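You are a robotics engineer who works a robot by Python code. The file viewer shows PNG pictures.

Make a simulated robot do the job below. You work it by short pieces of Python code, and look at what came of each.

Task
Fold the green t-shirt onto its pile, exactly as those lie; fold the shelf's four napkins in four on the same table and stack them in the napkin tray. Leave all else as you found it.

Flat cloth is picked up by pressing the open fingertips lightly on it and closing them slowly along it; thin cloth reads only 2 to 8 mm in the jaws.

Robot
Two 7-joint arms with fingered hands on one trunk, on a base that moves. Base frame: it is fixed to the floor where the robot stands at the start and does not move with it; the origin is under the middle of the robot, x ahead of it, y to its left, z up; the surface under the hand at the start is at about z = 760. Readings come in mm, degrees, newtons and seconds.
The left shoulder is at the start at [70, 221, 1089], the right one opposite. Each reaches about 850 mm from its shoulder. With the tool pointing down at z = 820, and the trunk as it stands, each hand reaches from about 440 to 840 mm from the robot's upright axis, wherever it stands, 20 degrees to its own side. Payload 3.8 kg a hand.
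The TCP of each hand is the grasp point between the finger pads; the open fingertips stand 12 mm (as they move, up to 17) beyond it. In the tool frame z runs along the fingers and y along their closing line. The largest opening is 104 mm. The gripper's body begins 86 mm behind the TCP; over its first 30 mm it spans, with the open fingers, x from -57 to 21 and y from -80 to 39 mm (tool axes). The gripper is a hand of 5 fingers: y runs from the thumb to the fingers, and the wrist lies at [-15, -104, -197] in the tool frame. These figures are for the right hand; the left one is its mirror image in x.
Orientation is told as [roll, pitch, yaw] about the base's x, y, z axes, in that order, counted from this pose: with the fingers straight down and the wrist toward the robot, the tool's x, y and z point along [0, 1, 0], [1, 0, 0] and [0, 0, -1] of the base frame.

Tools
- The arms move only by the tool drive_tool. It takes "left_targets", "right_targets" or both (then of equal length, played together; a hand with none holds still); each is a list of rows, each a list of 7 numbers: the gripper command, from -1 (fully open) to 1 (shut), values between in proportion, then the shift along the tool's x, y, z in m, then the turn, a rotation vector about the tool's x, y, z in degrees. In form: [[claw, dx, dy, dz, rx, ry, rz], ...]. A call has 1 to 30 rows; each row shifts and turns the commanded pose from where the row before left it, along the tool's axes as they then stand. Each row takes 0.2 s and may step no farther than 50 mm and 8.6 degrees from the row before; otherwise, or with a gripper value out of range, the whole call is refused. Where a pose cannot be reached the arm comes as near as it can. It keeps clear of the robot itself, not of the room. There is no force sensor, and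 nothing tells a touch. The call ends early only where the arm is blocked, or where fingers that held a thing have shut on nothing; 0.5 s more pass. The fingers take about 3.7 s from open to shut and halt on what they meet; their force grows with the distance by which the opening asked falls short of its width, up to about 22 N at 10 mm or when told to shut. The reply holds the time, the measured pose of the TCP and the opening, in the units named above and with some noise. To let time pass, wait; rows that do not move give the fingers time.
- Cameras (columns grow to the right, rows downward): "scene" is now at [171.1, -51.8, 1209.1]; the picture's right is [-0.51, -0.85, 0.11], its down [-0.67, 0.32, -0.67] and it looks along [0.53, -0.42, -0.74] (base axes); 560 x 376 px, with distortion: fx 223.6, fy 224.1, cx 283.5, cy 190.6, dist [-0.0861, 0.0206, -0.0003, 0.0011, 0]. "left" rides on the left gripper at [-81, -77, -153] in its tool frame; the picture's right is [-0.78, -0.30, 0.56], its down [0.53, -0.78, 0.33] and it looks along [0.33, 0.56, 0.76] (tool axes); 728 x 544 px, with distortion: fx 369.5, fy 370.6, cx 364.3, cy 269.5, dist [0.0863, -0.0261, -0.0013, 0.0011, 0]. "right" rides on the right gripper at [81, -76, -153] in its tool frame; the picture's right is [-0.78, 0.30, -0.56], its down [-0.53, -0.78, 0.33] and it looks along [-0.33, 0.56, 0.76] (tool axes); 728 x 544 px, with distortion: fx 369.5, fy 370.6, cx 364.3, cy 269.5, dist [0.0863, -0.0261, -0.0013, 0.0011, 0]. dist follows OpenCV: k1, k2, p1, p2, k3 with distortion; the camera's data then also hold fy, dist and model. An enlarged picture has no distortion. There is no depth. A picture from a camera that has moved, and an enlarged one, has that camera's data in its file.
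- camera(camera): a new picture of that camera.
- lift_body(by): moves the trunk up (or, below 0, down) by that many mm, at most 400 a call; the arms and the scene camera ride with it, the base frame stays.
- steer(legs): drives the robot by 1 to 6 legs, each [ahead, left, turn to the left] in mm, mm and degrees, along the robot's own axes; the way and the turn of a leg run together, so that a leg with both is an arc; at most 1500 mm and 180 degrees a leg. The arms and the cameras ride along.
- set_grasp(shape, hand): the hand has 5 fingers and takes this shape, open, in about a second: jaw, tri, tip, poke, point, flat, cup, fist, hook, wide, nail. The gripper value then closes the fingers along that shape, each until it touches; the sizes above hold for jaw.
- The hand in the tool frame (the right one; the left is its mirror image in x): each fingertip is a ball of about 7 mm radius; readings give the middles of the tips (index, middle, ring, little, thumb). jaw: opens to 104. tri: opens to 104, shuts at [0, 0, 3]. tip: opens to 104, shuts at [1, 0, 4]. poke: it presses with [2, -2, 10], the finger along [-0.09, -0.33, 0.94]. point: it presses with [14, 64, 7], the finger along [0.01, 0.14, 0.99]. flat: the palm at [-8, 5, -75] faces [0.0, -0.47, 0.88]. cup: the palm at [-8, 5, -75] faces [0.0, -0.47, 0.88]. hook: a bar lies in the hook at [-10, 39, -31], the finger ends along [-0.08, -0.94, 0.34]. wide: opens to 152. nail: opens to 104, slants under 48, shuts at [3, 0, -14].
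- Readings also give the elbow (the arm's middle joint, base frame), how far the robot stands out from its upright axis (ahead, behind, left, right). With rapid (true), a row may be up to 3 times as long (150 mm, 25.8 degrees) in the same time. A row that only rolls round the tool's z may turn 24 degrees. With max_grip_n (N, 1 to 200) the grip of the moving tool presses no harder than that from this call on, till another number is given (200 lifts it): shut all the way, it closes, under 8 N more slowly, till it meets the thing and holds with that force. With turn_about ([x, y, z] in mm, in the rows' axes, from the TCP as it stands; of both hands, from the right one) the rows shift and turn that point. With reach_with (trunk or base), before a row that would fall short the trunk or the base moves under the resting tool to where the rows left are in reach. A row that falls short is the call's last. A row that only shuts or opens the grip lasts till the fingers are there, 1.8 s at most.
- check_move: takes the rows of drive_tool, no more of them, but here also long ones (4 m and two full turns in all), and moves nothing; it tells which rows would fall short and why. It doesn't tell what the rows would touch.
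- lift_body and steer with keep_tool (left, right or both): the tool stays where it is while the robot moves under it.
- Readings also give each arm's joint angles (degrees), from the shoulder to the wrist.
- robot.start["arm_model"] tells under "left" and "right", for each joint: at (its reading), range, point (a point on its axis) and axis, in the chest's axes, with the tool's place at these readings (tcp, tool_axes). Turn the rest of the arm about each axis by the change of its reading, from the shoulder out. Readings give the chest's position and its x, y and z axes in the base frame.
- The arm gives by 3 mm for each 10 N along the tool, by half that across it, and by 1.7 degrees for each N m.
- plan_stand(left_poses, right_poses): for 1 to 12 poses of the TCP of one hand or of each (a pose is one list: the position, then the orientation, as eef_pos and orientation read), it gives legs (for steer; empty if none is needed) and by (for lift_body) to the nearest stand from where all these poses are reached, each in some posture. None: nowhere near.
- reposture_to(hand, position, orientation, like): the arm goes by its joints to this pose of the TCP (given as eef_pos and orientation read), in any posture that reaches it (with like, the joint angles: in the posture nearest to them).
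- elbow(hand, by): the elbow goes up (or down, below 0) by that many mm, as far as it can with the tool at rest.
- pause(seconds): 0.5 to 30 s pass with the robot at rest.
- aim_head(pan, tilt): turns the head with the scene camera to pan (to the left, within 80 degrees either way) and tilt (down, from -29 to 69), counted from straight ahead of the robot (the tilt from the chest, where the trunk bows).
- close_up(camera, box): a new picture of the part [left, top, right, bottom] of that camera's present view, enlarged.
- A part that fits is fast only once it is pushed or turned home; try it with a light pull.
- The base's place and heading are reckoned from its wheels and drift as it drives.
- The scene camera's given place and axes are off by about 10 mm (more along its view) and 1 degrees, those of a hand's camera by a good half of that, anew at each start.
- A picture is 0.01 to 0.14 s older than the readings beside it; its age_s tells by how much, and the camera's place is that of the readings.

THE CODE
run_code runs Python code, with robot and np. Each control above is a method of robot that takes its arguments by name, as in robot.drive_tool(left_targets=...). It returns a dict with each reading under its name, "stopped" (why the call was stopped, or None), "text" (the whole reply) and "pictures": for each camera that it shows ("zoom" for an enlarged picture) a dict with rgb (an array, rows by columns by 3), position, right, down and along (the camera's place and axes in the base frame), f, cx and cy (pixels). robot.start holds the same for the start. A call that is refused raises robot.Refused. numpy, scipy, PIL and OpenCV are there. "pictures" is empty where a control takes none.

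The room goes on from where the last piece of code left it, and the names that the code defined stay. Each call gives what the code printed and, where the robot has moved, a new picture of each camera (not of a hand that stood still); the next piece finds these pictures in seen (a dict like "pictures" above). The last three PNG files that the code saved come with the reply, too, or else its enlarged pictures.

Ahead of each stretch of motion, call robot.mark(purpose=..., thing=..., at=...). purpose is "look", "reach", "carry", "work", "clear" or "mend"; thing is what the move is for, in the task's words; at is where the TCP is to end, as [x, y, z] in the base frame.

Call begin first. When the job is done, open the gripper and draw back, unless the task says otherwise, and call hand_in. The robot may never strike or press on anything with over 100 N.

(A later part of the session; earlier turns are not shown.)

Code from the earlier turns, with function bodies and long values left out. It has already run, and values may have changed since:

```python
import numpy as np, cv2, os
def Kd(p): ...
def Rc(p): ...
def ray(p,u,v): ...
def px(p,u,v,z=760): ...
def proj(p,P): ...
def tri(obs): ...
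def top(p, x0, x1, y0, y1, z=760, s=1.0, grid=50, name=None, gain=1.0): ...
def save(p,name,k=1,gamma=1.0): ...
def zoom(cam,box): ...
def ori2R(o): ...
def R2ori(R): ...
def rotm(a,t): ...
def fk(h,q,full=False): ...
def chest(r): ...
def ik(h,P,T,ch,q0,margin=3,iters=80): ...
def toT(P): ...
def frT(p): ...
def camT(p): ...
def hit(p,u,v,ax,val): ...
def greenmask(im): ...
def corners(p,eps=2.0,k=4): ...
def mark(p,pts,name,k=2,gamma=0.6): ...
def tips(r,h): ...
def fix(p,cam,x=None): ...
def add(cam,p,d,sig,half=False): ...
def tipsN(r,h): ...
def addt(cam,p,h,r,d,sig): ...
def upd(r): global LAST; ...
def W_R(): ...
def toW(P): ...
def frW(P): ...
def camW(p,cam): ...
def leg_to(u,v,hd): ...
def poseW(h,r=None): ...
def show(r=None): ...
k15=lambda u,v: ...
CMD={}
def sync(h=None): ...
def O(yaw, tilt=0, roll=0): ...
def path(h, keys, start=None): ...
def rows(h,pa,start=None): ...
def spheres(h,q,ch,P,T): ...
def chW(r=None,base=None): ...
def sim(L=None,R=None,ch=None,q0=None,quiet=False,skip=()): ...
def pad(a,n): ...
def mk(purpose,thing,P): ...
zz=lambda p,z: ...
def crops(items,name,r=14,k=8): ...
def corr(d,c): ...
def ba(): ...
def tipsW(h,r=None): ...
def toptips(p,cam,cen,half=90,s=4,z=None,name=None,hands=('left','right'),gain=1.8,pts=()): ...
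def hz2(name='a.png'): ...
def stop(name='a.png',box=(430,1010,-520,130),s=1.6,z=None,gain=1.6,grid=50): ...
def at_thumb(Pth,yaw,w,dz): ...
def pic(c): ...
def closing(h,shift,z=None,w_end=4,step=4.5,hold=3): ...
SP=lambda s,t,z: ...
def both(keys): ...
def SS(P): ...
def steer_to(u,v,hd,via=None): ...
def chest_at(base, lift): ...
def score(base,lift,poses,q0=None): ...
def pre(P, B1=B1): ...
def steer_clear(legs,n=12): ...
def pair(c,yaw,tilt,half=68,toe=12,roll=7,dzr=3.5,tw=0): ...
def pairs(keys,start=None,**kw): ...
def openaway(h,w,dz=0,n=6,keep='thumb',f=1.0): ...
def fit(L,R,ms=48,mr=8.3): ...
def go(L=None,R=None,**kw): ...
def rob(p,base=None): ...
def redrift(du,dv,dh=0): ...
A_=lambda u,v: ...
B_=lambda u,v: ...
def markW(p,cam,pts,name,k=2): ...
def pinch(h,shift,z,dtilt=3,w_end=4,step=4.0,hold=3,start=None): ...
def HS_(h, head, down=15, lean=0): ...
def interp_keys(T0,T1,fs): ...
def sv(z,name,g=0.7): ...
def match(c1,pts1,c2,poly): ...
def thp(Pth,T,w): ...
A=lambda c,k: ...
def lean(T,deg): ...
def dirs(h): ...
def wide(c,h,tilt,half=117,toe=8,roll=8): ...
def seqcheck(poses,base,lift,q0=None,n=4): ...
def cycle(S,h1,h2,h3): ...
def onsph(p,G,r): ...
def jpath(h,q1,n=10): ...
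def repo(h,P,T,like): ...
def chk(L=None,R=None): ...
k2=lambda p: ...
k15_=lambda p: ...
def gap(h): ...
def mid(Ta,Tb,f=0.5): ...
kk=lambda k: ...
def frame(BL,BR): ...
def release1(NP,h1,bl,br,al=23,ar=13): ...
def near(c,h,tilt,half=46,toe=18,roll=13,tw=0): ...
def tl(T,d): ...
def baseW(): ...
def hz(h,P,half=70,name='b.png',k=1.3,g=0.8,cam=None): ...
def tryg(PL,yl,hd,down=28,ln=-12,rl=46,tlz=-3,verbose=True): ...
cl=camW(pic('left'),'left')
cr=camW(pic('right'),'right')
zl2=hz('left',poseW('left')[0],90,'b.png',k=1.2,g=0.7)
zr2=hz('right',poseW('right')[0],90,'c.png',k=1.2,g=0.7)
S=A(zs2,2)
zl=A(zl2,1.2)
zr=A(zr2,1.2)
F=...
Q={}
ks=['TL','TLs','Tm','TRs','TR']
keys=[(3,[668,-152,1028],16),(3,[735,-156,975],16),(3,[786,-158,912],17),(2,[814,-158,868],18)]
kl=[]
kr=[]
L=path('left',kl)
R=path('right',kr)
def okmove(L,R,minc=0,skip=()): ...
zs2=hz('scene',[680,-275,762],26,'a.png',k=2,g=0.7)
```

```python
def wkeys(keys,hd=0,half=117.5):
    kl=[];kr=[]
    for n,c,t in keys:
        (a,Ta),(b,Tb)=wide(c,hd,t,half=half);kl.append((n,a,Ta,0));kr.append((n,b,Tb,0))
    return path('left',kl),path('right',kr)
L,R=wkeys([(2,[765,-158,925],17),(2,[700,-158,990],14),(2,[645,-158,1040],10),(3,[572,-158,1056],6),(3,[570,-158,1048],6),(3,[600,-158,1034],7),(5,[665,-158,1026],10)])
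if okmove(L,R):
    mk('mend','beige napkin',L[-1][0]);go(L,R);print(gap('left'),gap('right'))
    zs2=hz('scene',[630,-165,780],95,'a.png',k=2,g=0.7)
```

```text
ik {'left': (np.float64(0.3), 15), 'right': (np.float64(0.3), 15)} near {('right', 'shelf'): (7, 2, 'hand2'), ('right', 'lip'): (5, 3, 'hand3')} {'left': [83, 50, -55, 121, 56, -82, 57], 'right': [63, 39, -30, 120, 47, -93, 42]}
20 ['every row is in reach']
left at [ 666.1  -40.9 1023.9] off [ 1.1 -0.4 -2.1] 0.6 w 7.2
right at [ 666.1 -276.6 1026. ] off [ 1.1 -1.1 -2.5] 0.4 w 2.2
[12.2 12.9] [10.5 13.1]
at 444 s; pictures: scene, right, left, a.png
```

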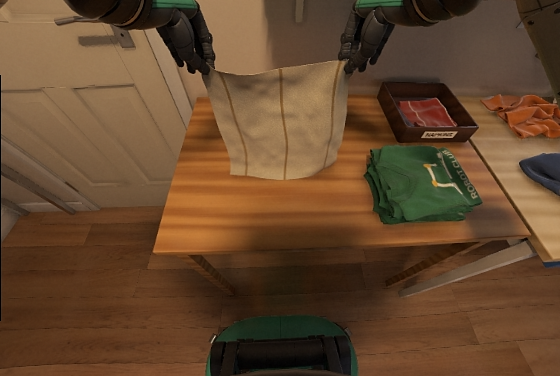

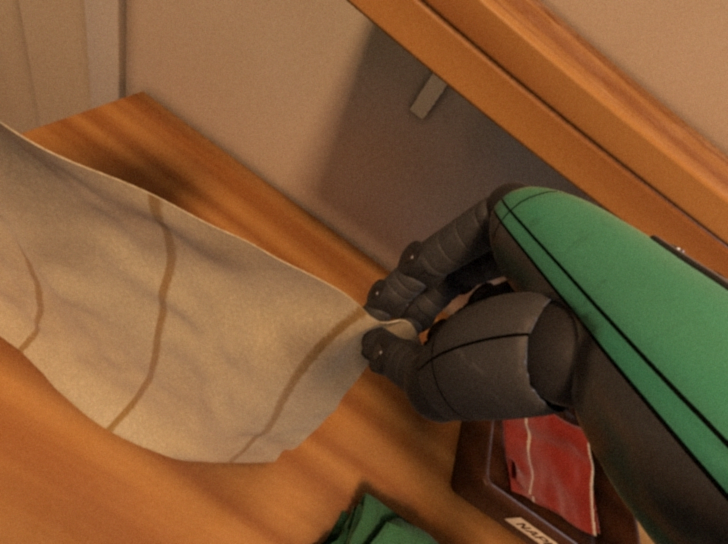

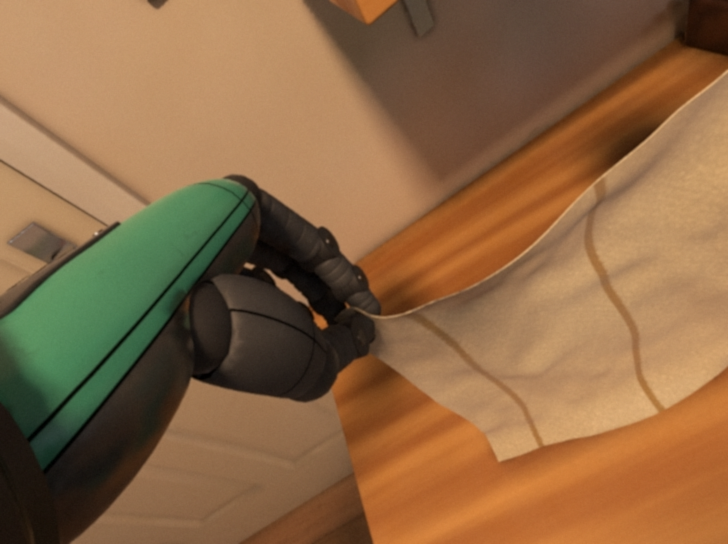

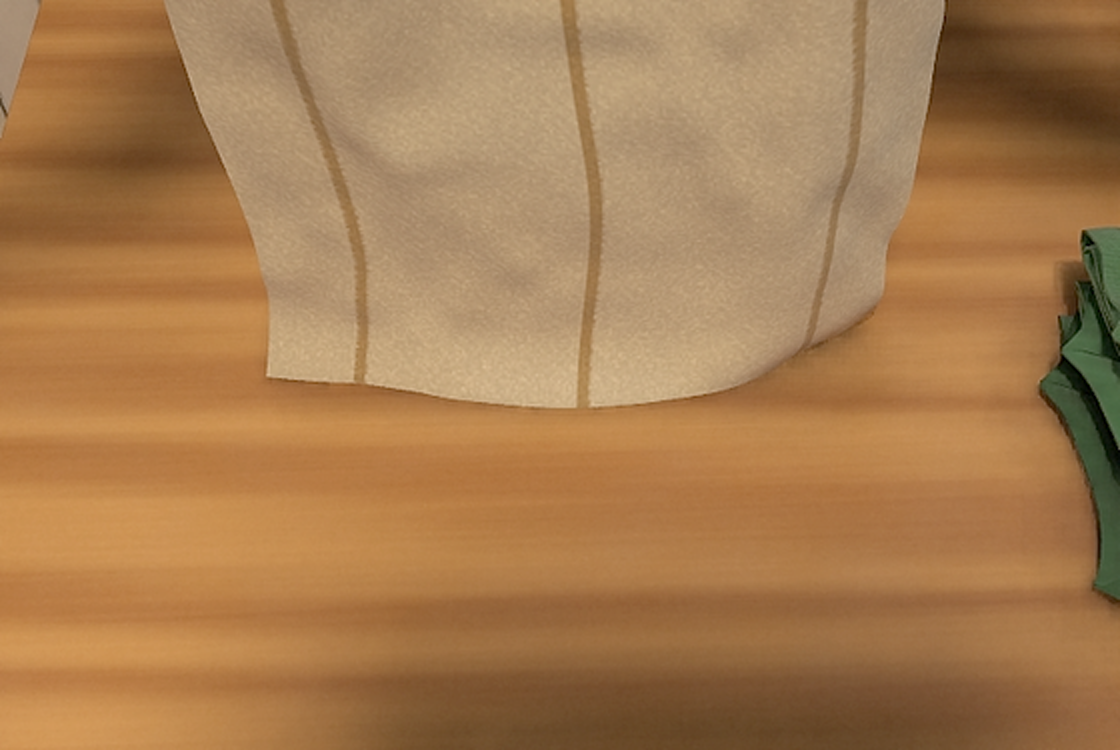

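```python
zs2=hz('scene',[665,-275,775],28,'a.png',k=2,g=0.7);zr2=hz('right',[665,-275,775],65,'b.png',k=1.4,g=0.7);zl2=hz('left',[665,-275,775],65,'c.png',k=1.4,g=0.7)
```

```text
at 445 s; pictures: a.png, b.png, c.png
```

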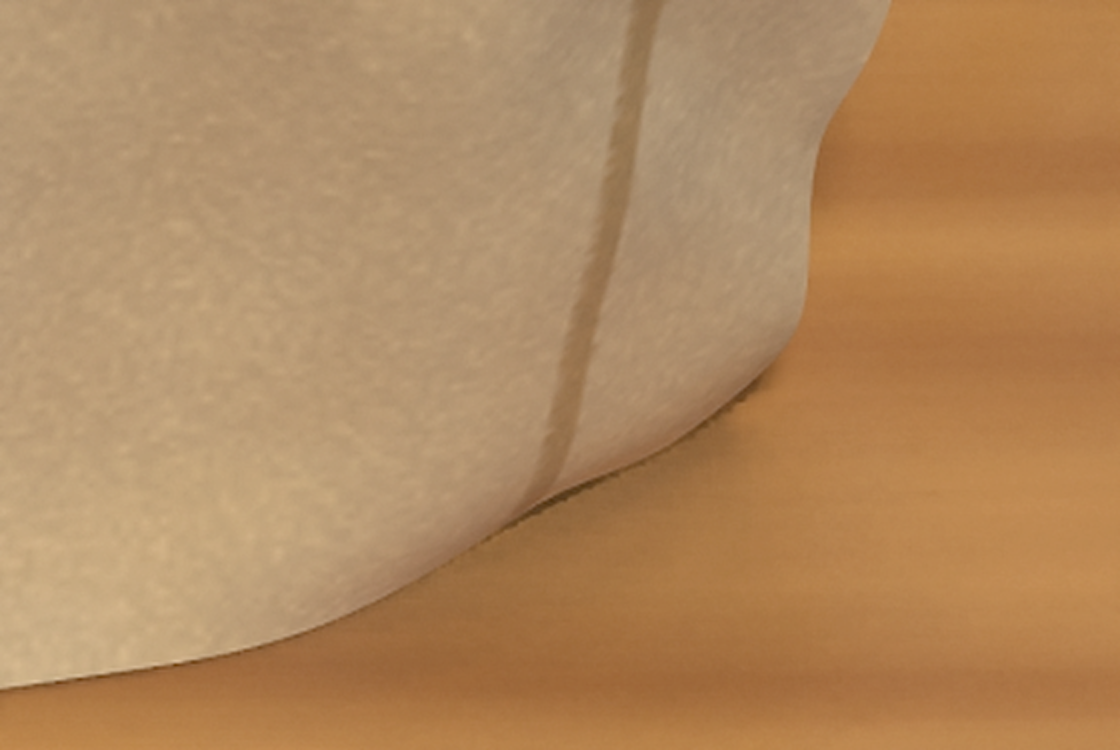

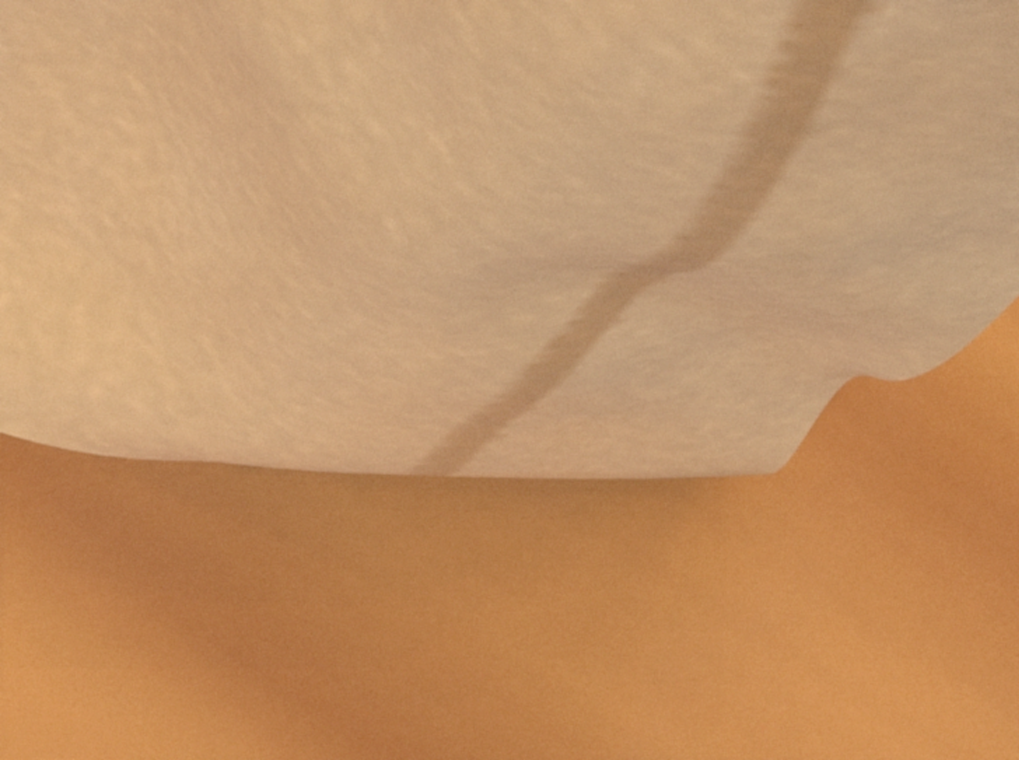

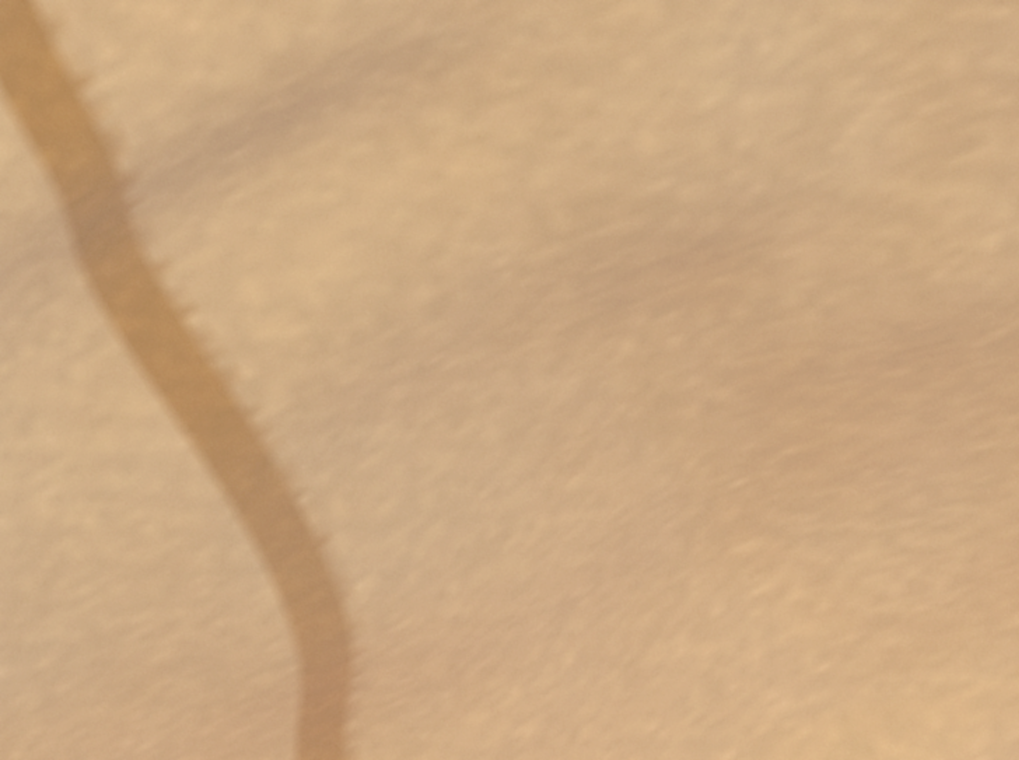

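```python
L,R=wkeys([(2,[635,-158,1050],8),(3,[566,-158,1056],5)])
if okmove(L,R):
    mk('mend','beige napkin',[432,-40,1056]);go(L,R)
    steer_to(-5,-146,0);sync()
    for h in CMD: CMD[h][2]=0.
    print(baseW(),poseW('left')[0].round(1),poseW('right')[0].round(1))
    cs=camW(pic('scene'),'scene');save(pic('scene'),'a.png',2,0.8)
```

```text
ik {'left': (np.float64(0.0), 4), 'right': (np.float64(0.0), 4)} near {('right', 'shelf'): (33, 0, 'hand1'), ('right', 'lip'): (31, 0, 'hand1')} {'left': [86, 53, -48, 134, 68, -95, 65], 'right': [70, 48, -29, 134, 64, -103, 55]}
5 ['every row is in reach']
left at [ 566.7  -40.4 1053.3] off [ 0.7  0.1 -2.7] 0.4 w 7.2
right at [ 566.7 -275.9 1055.9] off [ 0.7 -0.4 -2.6] 0.2 w 2.2
base [  -8.1 -143.6   -0.2] {'left': [1.1, -1.6, -1.6], 'right': [0.8, -2.5, -1.2]}
[  -8.1495679  -143.57020516   -0.2       ] [ 429.7  -41.2 1054.4] [ 430.6 -277.1 1057.3]
at 448 s; pictures: scene, right, left, a.png
```

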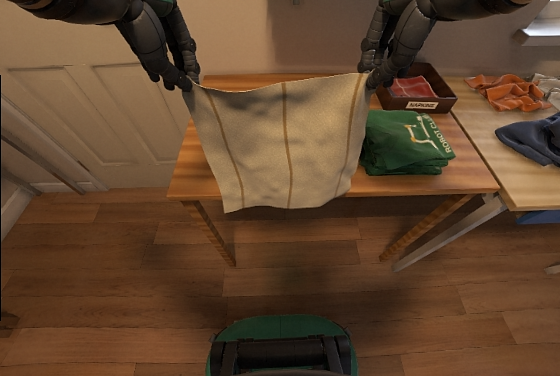

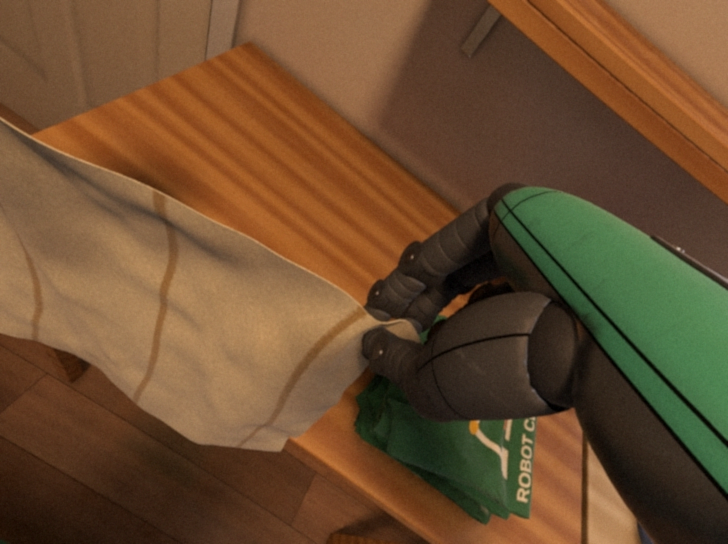

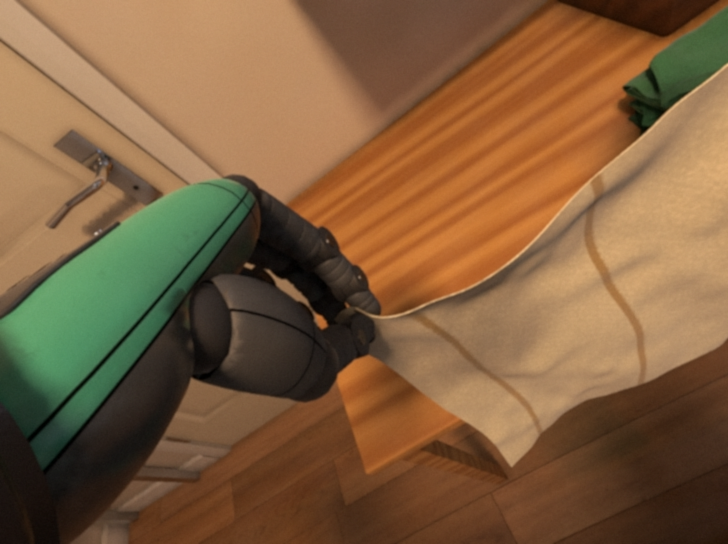

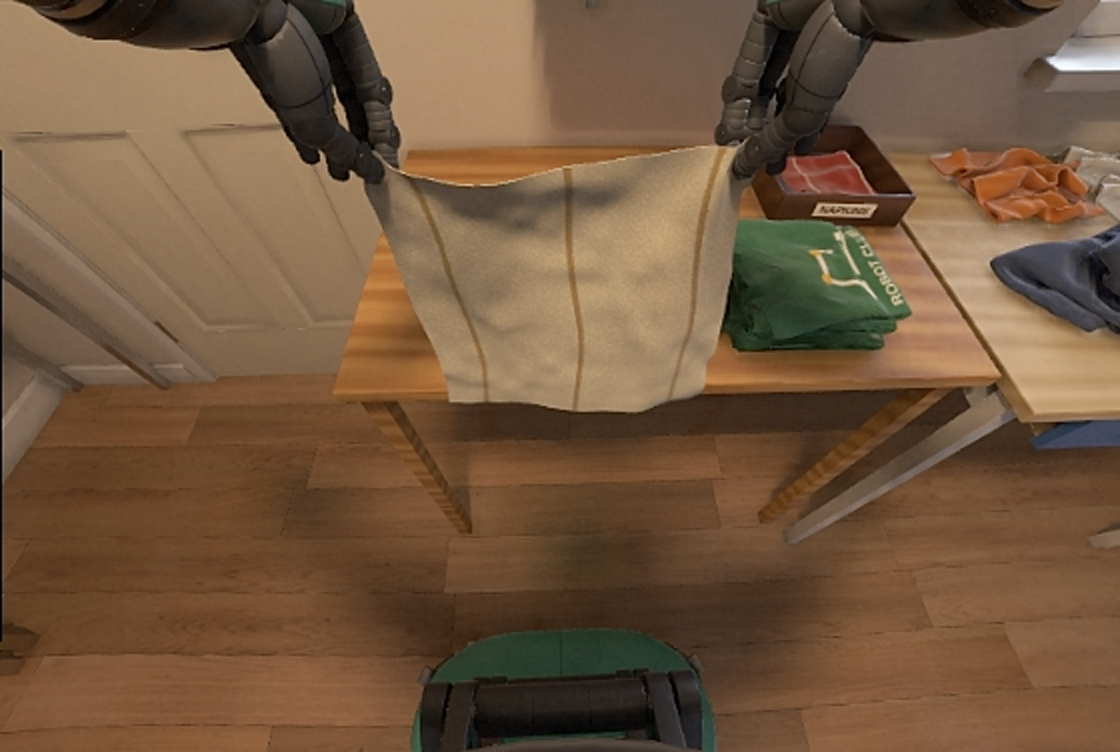

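```python
print('edge',px(cs,167,195,759.5).round(),px(cs,400,190.5,759.5).round(),px(cs,498,188.5,759.5).round())
L,R=wkeys([(2,[413,-158,1046],3),(3,[410,-158,985],3),(2,[440,-158,940],6),(3,[530,-158,890],12),(3,[620,-158,872],16),(3,[695,-158,868],18)])
if okmove(L,R):
    mk('work','beige napkin',L[-1][0]);go(L,R);print(gap('left'),gap('right'))
    cs=stop('a.png',box=(430,790,-350,50),s=2.4,z=761,gain=1.5)
```

```text
edge [460. 115. 760.] [ 448. -457.  760.] [ 442. -732.  760.]
ik {'left': (np.float64(1.2), 5), 'right': (np.float64(3.2), 5)} near {} {'left': [74, 36, -66, 84, 37, -47, 48], 'right': [62, 33, -48, 85, 35, -51, 34]}
16 ['every row is in reach']
left at [695.9 -40.7 867.8] off [ 0.9 -0.2 -0.2] 0.2 w 7.2
right at [ 695.8 -275.9  869.8] off [ 0.8 -0.4 -0.7] 0.5 w 2.2
[10.8 12.9] [10.5 13.1]
at 455 s; pictures: scene, right, left, a.png
```

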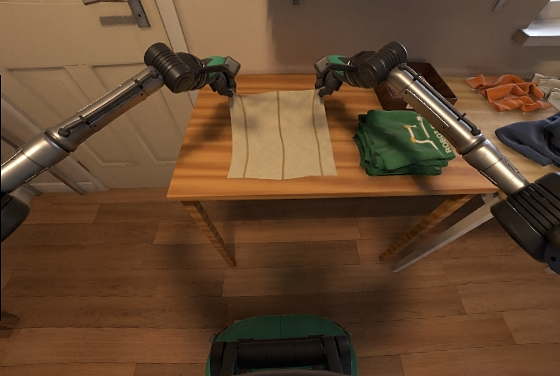

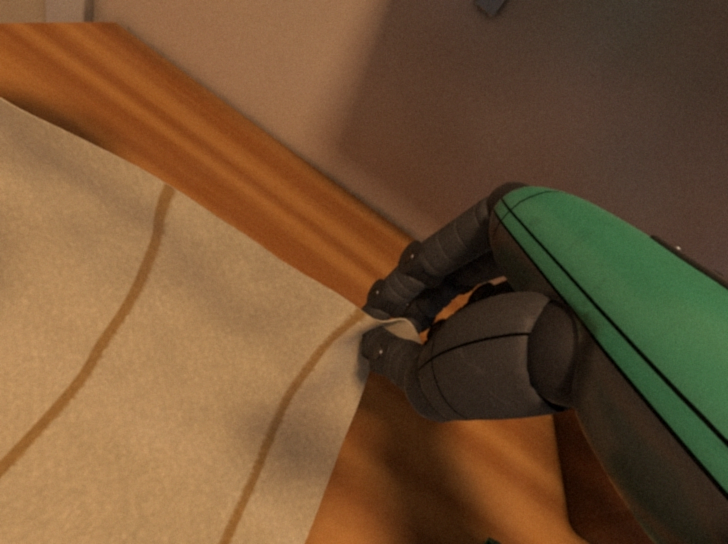

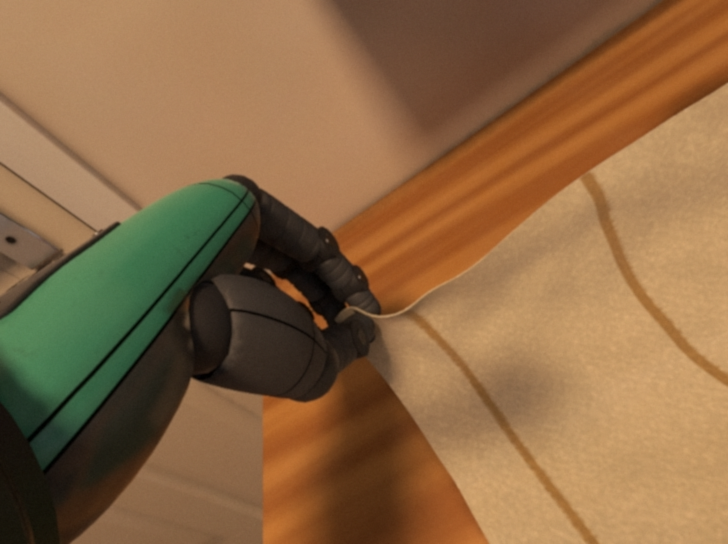

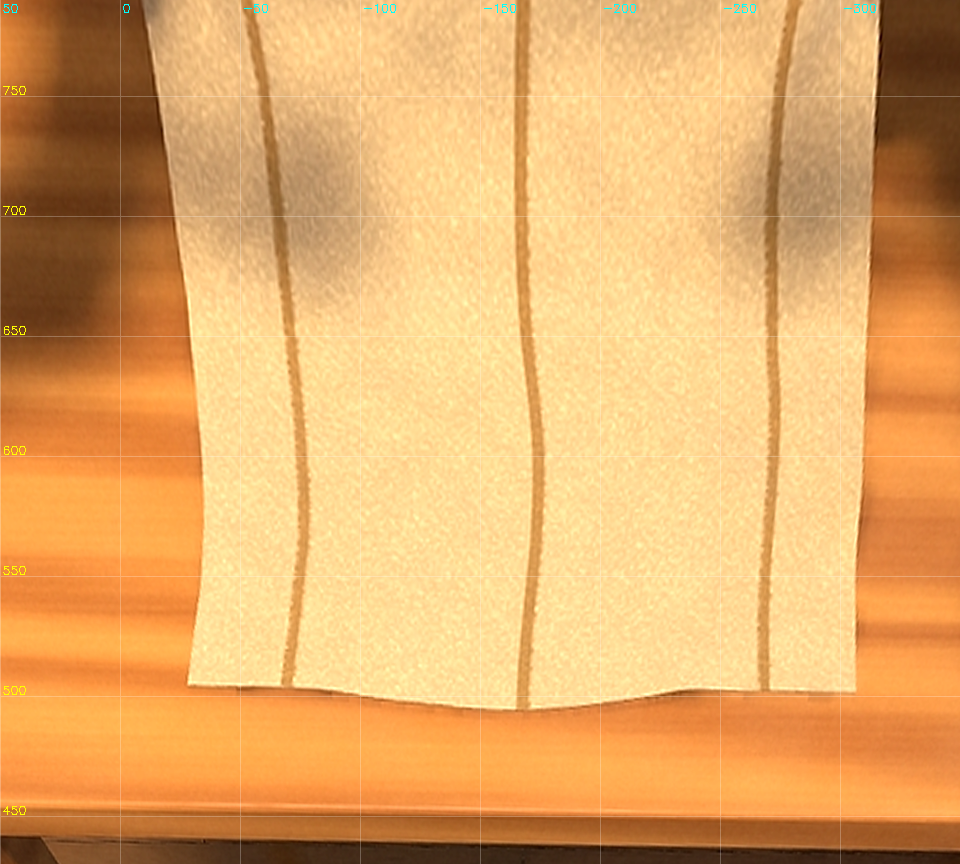

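```python
z=zoom('scene',[215,60,345,150]);save(z,'a.png',2,0.8);zs2=camW(z,'scene')
zl2=hz('left',poseW('left')[0],90,'b.png',k=1.2,g=0.7);zr2=hz('right',poseW('right')[0],90,'c.png',k=1.2,g=0.7)
for c,k in ((zs2,2),(zl2,1.2),(zr2,1.2)): print((proj(c,[*tipsW('left')[[0,4]],*tipsW('right')[[0,4]]])*k).round().tolist())
```

```text
[[186.0, 281.0], [161.0, 293.0], [861.0, 264.0], [888.0, 274.0]]
[[475.0, 247.0], [432.0, 329.0], [2525.0, -1108.0], [2710.0, -1169.0]]
[[-1685.0, -1131.0], [-1883.0, -1193.0], [388.0, 240.0], [440.0, 330.0]]
at 455 s; pictures: a.png, b.png, c.png
```

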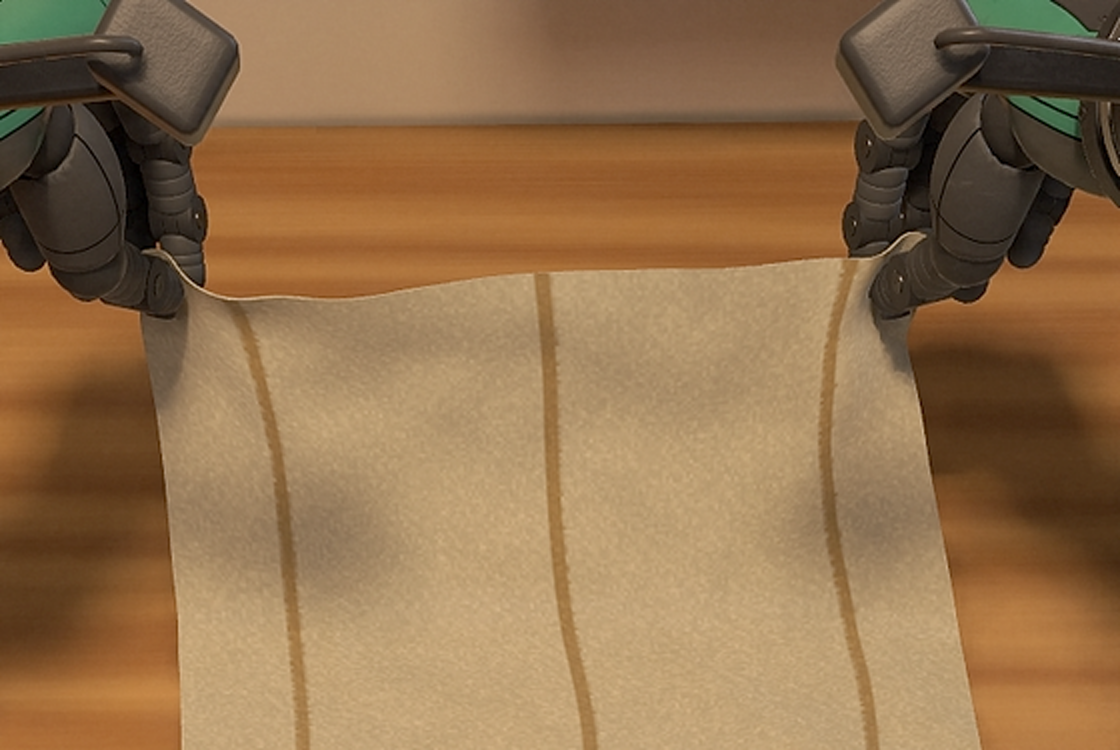

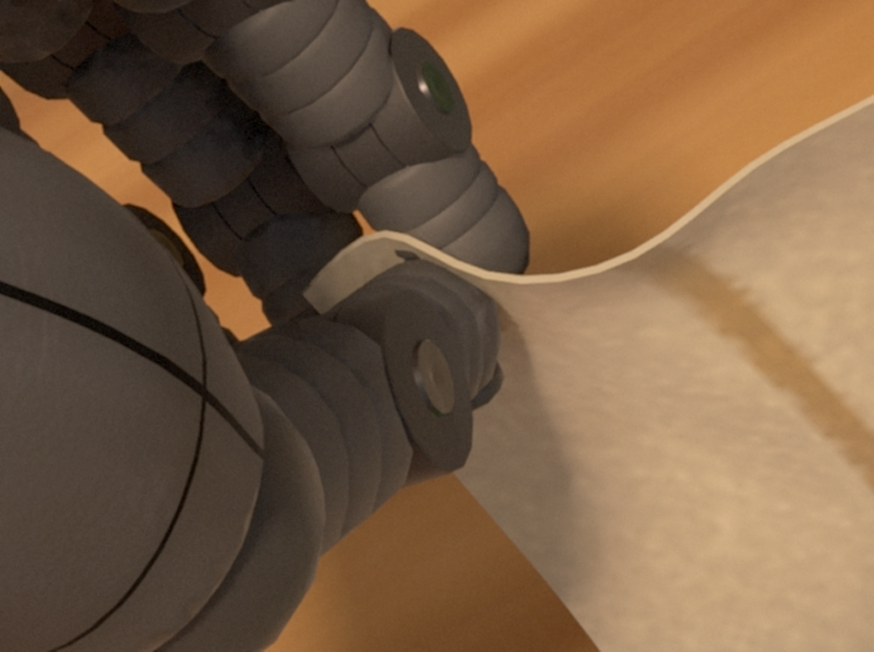

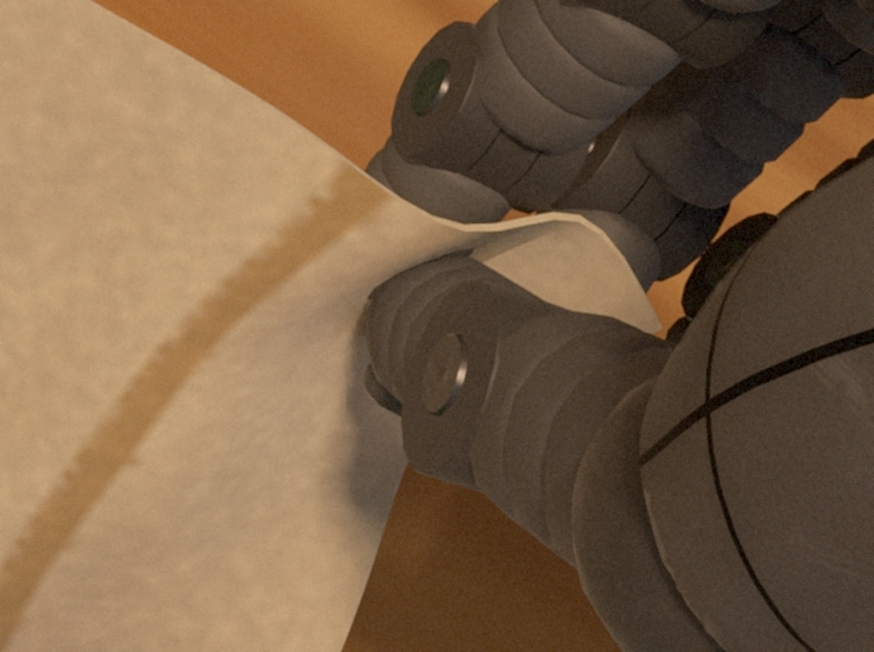

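```python
NP,e1,e2,h1,W=frame([505,-28],[502,-306]);print(h1,W)
bl,br=16,251
def fkeys(keys,al,ar):
    kl=[];kr=[]
    for n,da,z,t in keys:
        kl.append((n,NP(al+da,bl,z),O(h1-8,t,-8),0));kr.append((n,NP(ar+da,br,z+2.5),O(h1+8,t,8),0))
    return path('left',kl),path('right',kr)
L,R=fkeys([(2,135,872,20),(2,98,860,23),(2,66,831,27),(2,35,801,30),(2,13,784,31),(2,0,778.5,31)],14,17)
if okmove(L,R,skip=('table',)):
    mk('work','beige napkin',L[-1][0]);go(L,R);print(gap('left'),gap('right'))
    cs=stop('a.png',box=(440,700,-350,20),s=2.6,z=763,gain=1.5)
    zl2=hz('left',poseW('left')[0],110,'b.png',k=1.2,g=0.7);zr2=hz('right',poseW('right')[0],110,'c.png',k=1.2,g=0.7)
```

```text
-0.6182757795167039 278.01618657912707
ik {'left': (np.float64(0.2), 10), 'right': (np.float64(0.2), 10)} near {('right', 'pile'): (28, 8, 'hand7')} {'left': [39, 54, -63, 121, -17, -46, 84], 'right': [20, 51, -41, 122, -12, -40, 69]}
12 ['every row is in reach']
left at [519.9 -43.5 778. ] off [ 1.1  0.6 -0.5] 0.1 w 7.2
right at [ 520.8 -279.6  780.3] off [ 1.5 -0.4 -0.7] 0.2 w 2.0
[11.9 13.7] [10.5 13.1]
at 458 s; pictures: scene, right, left, a.png, b.png, c.png
```

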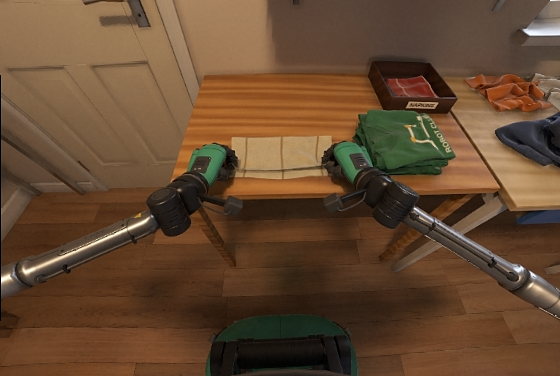

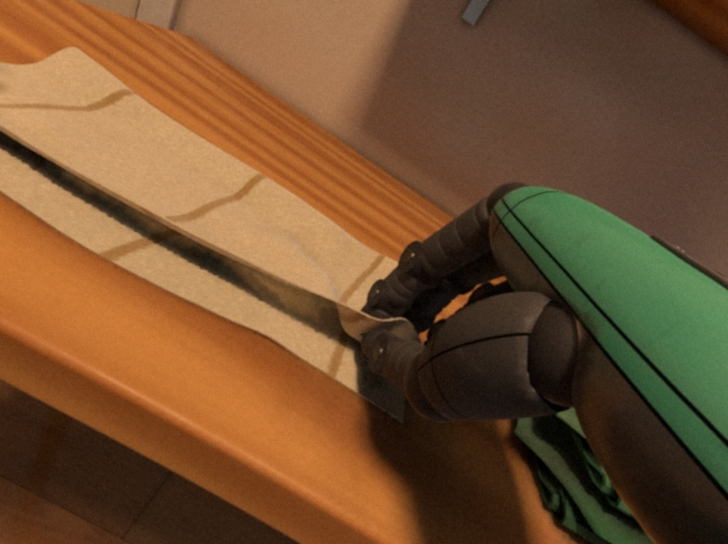

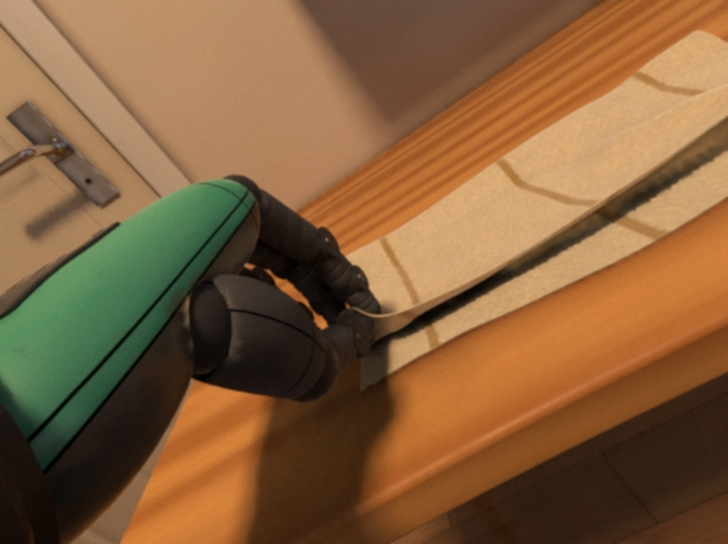

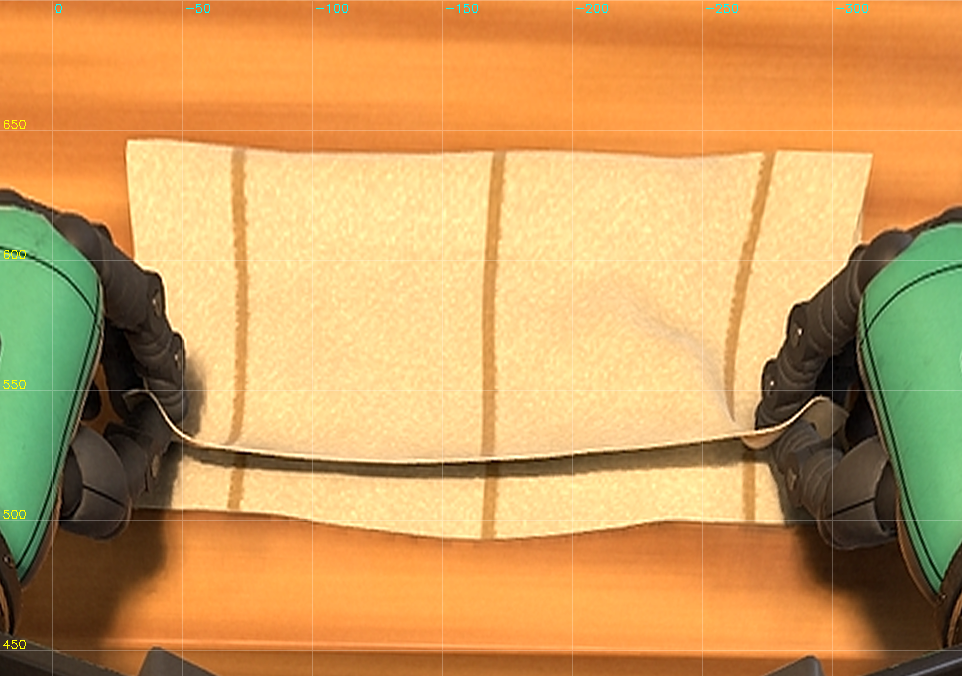

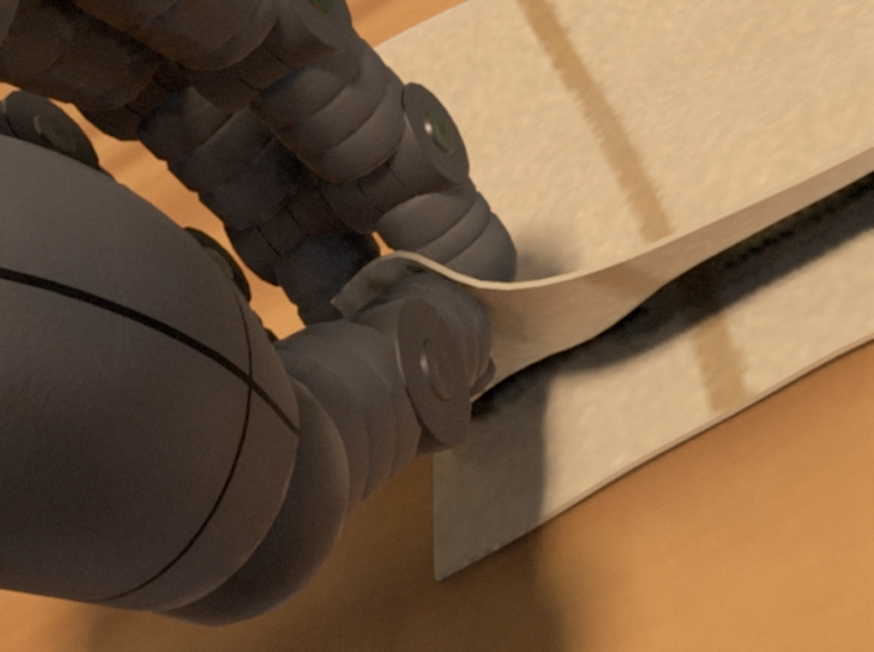

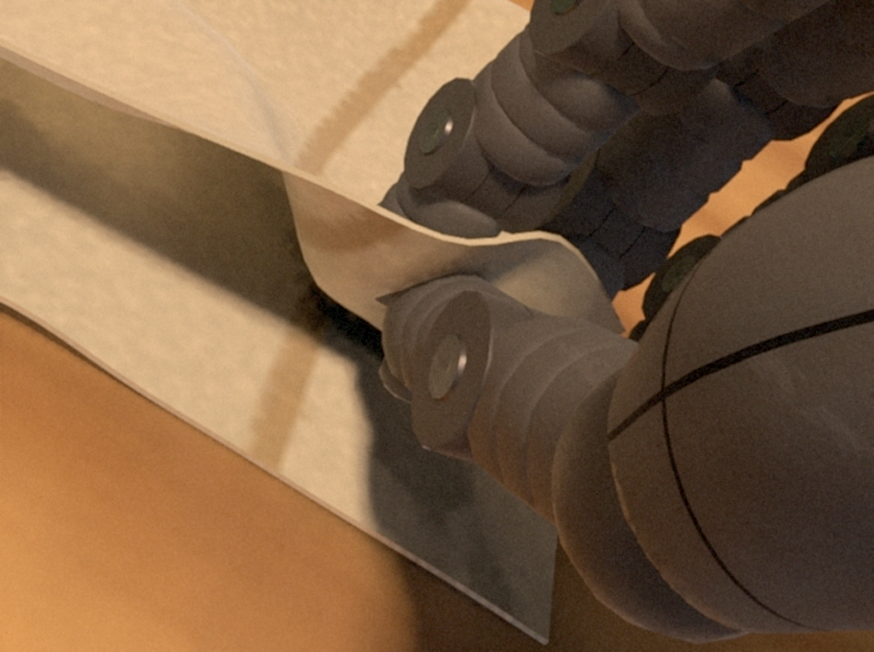

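```python
def release2(NP,h1,bl,br,al,ar):
    L=path('left',[(3,NP(al-8,bl,781),O(h1-6,17,-4),20),(3,NP(al-42,bl,782),O(h1-6,10,-4),26),(2,NP(al-48,bl,815),O(h1-18,8,-3),30),(4,NP(-5,bl+25,845),O(h1-50,5,0),36)])
    R=path('right',[(3,NP(ar-8,br,782.5),O(h1+7,17,4),20),(3,NP(ar-42,br,784),O(h1+8,10,5),26),(2,NP(ar-46,br-2,820),O(h1+19,8,4),30),(4,NP(45,br-22,858),O(h1+50,5,2),36)])
    return L,R
L,R=release2(NP,h1,bl,br,14,17)
if okmove(L,R,skip=('table',)):
    mk('clear','beige napkin',L[-1][0]);go(L,R)
    cs=stop('a.png',box=(440,700,-350,20),s=2.6,z=763,gain=1.5)
```

```text
ik {'left': (np.float64(0.0), 11), 'right': (np.float64(0.1), 11)} near {('right', 'pile'): (34, 0, 'hand1')} {'left': [69, 53, -66, 114, 67, -53, 8], 'right': [59, 46, -47, 102, 71, -63, -7]}
12 ['every row is in reach']
left at [500.9 -69.2 844.4] off [ 1.3 -0.2 -0.6] 0.1 w 35.8
right at [ 548.1 -257.7  858.3] off [ 0.6 -0.2  0.3] 0.2 w 36.2
at 461 s; pictures: scene, right, left, a.png
```

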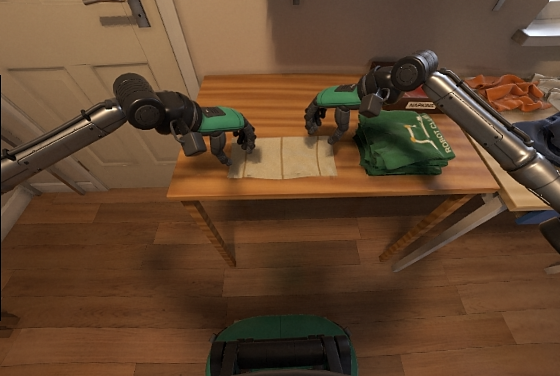

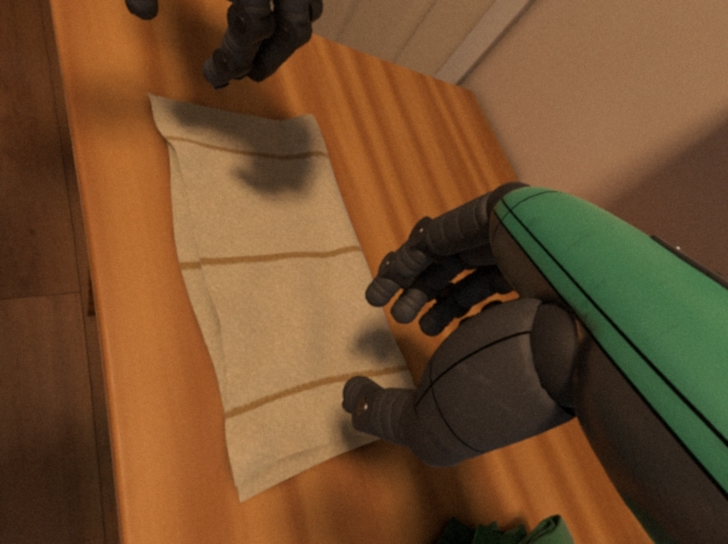

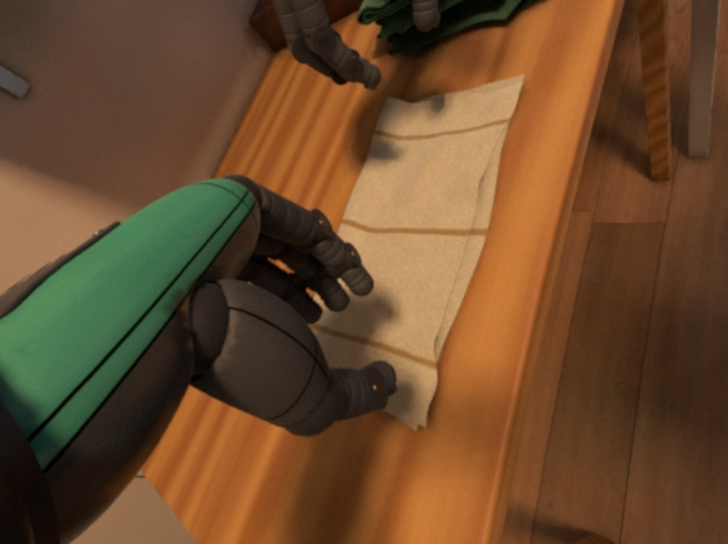

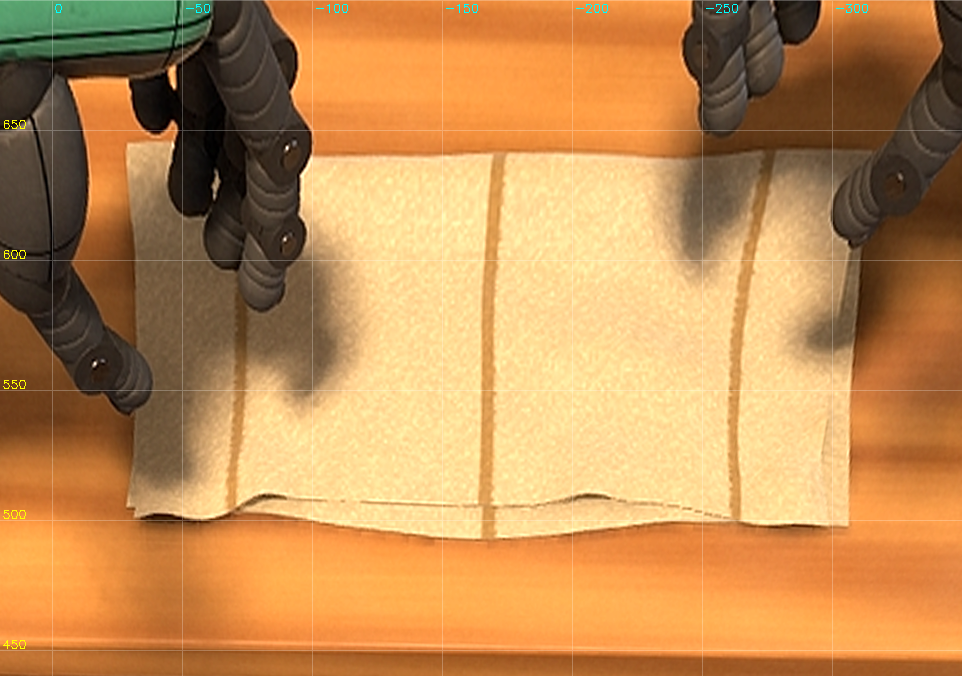

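```python
cl=camW(seen['left'],'left');cr=camW(seen['right'],'right')
print('L',[px(cl,*p,763).round(1)[:2] for p in ((488,232),(471,232),(400,230),(343,223),(417,431),(524,75),(388,98))])
print('R',[px(cr,*p,763).round(1)[:2] for p in ((181,266),(200,263),(280,257),(358,249),(148,94),(241,501),(313,114))])
hs=-1.0;f1,f2=dirs(hs)
PL=np.array([529,-167.5,769.5]);PR=np.array([619,-170,772.5]);TL=O(hs-89,1.5,4);TR=O(hs+89,1.5,1)
L=path('left',[(5,PL+[-3,14,38],TL,38),(2,PL+[0,0,8],TL,38)]);R=path('right',[(5,PR+[0,-14,42],TR,38),(2,PR+[0,0,8],TR,38)])
okmove(L,R,skip=('table',))
```

```text
L [array([ 489.7, -165.4]), array([ 501.9, -165.4]), array([ 564.2, -166.9]), array([ 633.5, -174.2]), array([502.3, -27.7]), array([ 495.5, -302.6]), array([ 635.8, -322.3])]
R [array([ 496.1, -167. ]), array([ 507.4, -165.8]), array([ 563.6, -165.8]), array([ 639. , -163.7]), array([501.1, -29.2]), array([ 501.9, -305.3]), array([644.3, -14.1])]
ik {'left': (np.float64(0.0), 6), 'right': (np.float64(0.1), 4)} near {'arms': (11, 3, 'hand3', 'hand2')} {'left': [72, 26, -71, 81, 88, -60, -47], 'right': [75, 10, -54, 41, 87, -75, -69]}
7 ['every row is in reach']
at 461 s; pictures: scene
```

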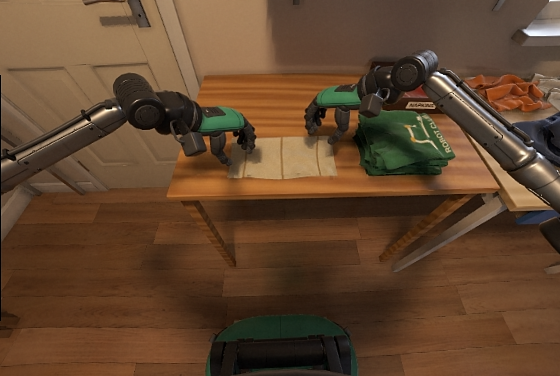

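```python
def fold2keys(PL,PR,TL,TR,ks):
    kl=[];kr=[]
    for n,a,b,z,ln in ks:
        kl.append((n,zz(PL+f1*a+f2*b,z),lean(TL,ln),0));kr.append((n,zz(PR+f1*a+f2*b,z+2.5),lean(TR,ln),0))
    return kl,kr
ks=[(3,0,-8,818,0),(4,5,-42,903,0),(3,5,0,890,4),(4,5,60,876,8),(3,5,105,848,13),(3,5,145,808,18),(2,5,165,779,20)]
kl,kr=fold2keys(PL,PR,tl(TL,4.5),tl(TR,4.5),ks)
poses=[((PL,TL),(PR,TR))]+[((a[1],a[2]),(b[1],b[2])) for a,b in zip(kl,kr)]
for base in ((-8,-144,0),(60,-146,0),(90,-146,0),(90,-110,0),(110,-120,0),(70,-146,8)):
    s=score(base,15,poses);print(base,'L',[x[:2] for x in s[0::2]],'R',[x[:2] for x in s[1::2]])
```

```text
(-8, -144, 0) L [(0, 80), (0, 83), (0, 82), (0, 86), (0, 88), (0, 86), (0, 80), (0, 74)] R [(0, 42), (0, 49), (0, 53), (0, 49), (0, 39), (2, 11), (21, 19), (34, 22)]
(60, -146, 0) L [(0, 98), (0, 102), (0, 101), (0, 104), (0, 106), (0, 104), (0, 98), (0, 93)] R [(0, 73), (0, 77), (0, 80), (0, 77), (0, 71), (0, 61), (0, 46), (0, 33)]
(90, -146, 0) L [(0, 105), (0, 109), (0, 108), (0, 111), (0, 113), (0, 111), (0, 105), (0, 100)] R [(0, 82), (0, 86), (0, 89), (0, 87), (0, 81), (0, 72), (0, 59), (0, 50)]
(90, -110, 0) L [(0, 102), (0, 105), (0, 104), (0, 109), (0, 112), (0, 111), (0, 106), (0, 102)] R [(0, 84), (0, 87), (0, 89), (0, 88), (0, 84), (0, 77), (0, 67), (0, 59)]
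(110, -120, 0) L [(0, 107), (0, 111), (0, 109), (0, 114), (0, 117), (0, 116), (0, 111), (0, 106)] R [(0, 89), (0, 93), (0, 95), (0, 93), (0, 89), (0, 82), (0, 71), (0, 64)]
(70, -146, 8) L [(0, 93), (0, 96), (0, 95), (0, 99), (0, 101), (0, 99), (0, 93), (0, 88)] R [(0, 86), (0, 89), (0, 92), (0, 90), (0, 85), (0, 77), (0, 65), (0, 57)]
at 461 s; pictures: none, as the robot has not moved
```

```python
mk('reach','beige napkin',PL)
upd(robot.steer(legs=[leg_to(88,-142,0)],keep_tool='both'));w={h:CMD[h][2] for h in CMD};sync()
print(baseW(),poseW('left')[0].round(1),poseW('right')[0].round(1))
cs=stop('a.png',box=(440,700,-350,20),s=2.6,z=763,gain=1.5)
cl=camW(pic('left'),'left');cr=camW(pic('right'),'right')
top(cl,440,700,-350,20,z=763,s=2.6,name='b.png',gain=1.4);top(cr,440,700,-350,20,z=763,s=2.6,name='c.png',gain=1.4)
```

```text
[  80.27509308 -141.53813       0.        ] [499.1 -68.2 844.1] [ 546.6 -257.3  856.8]
at 464 s; pictures: scene, a.png, b.png, c.png
```

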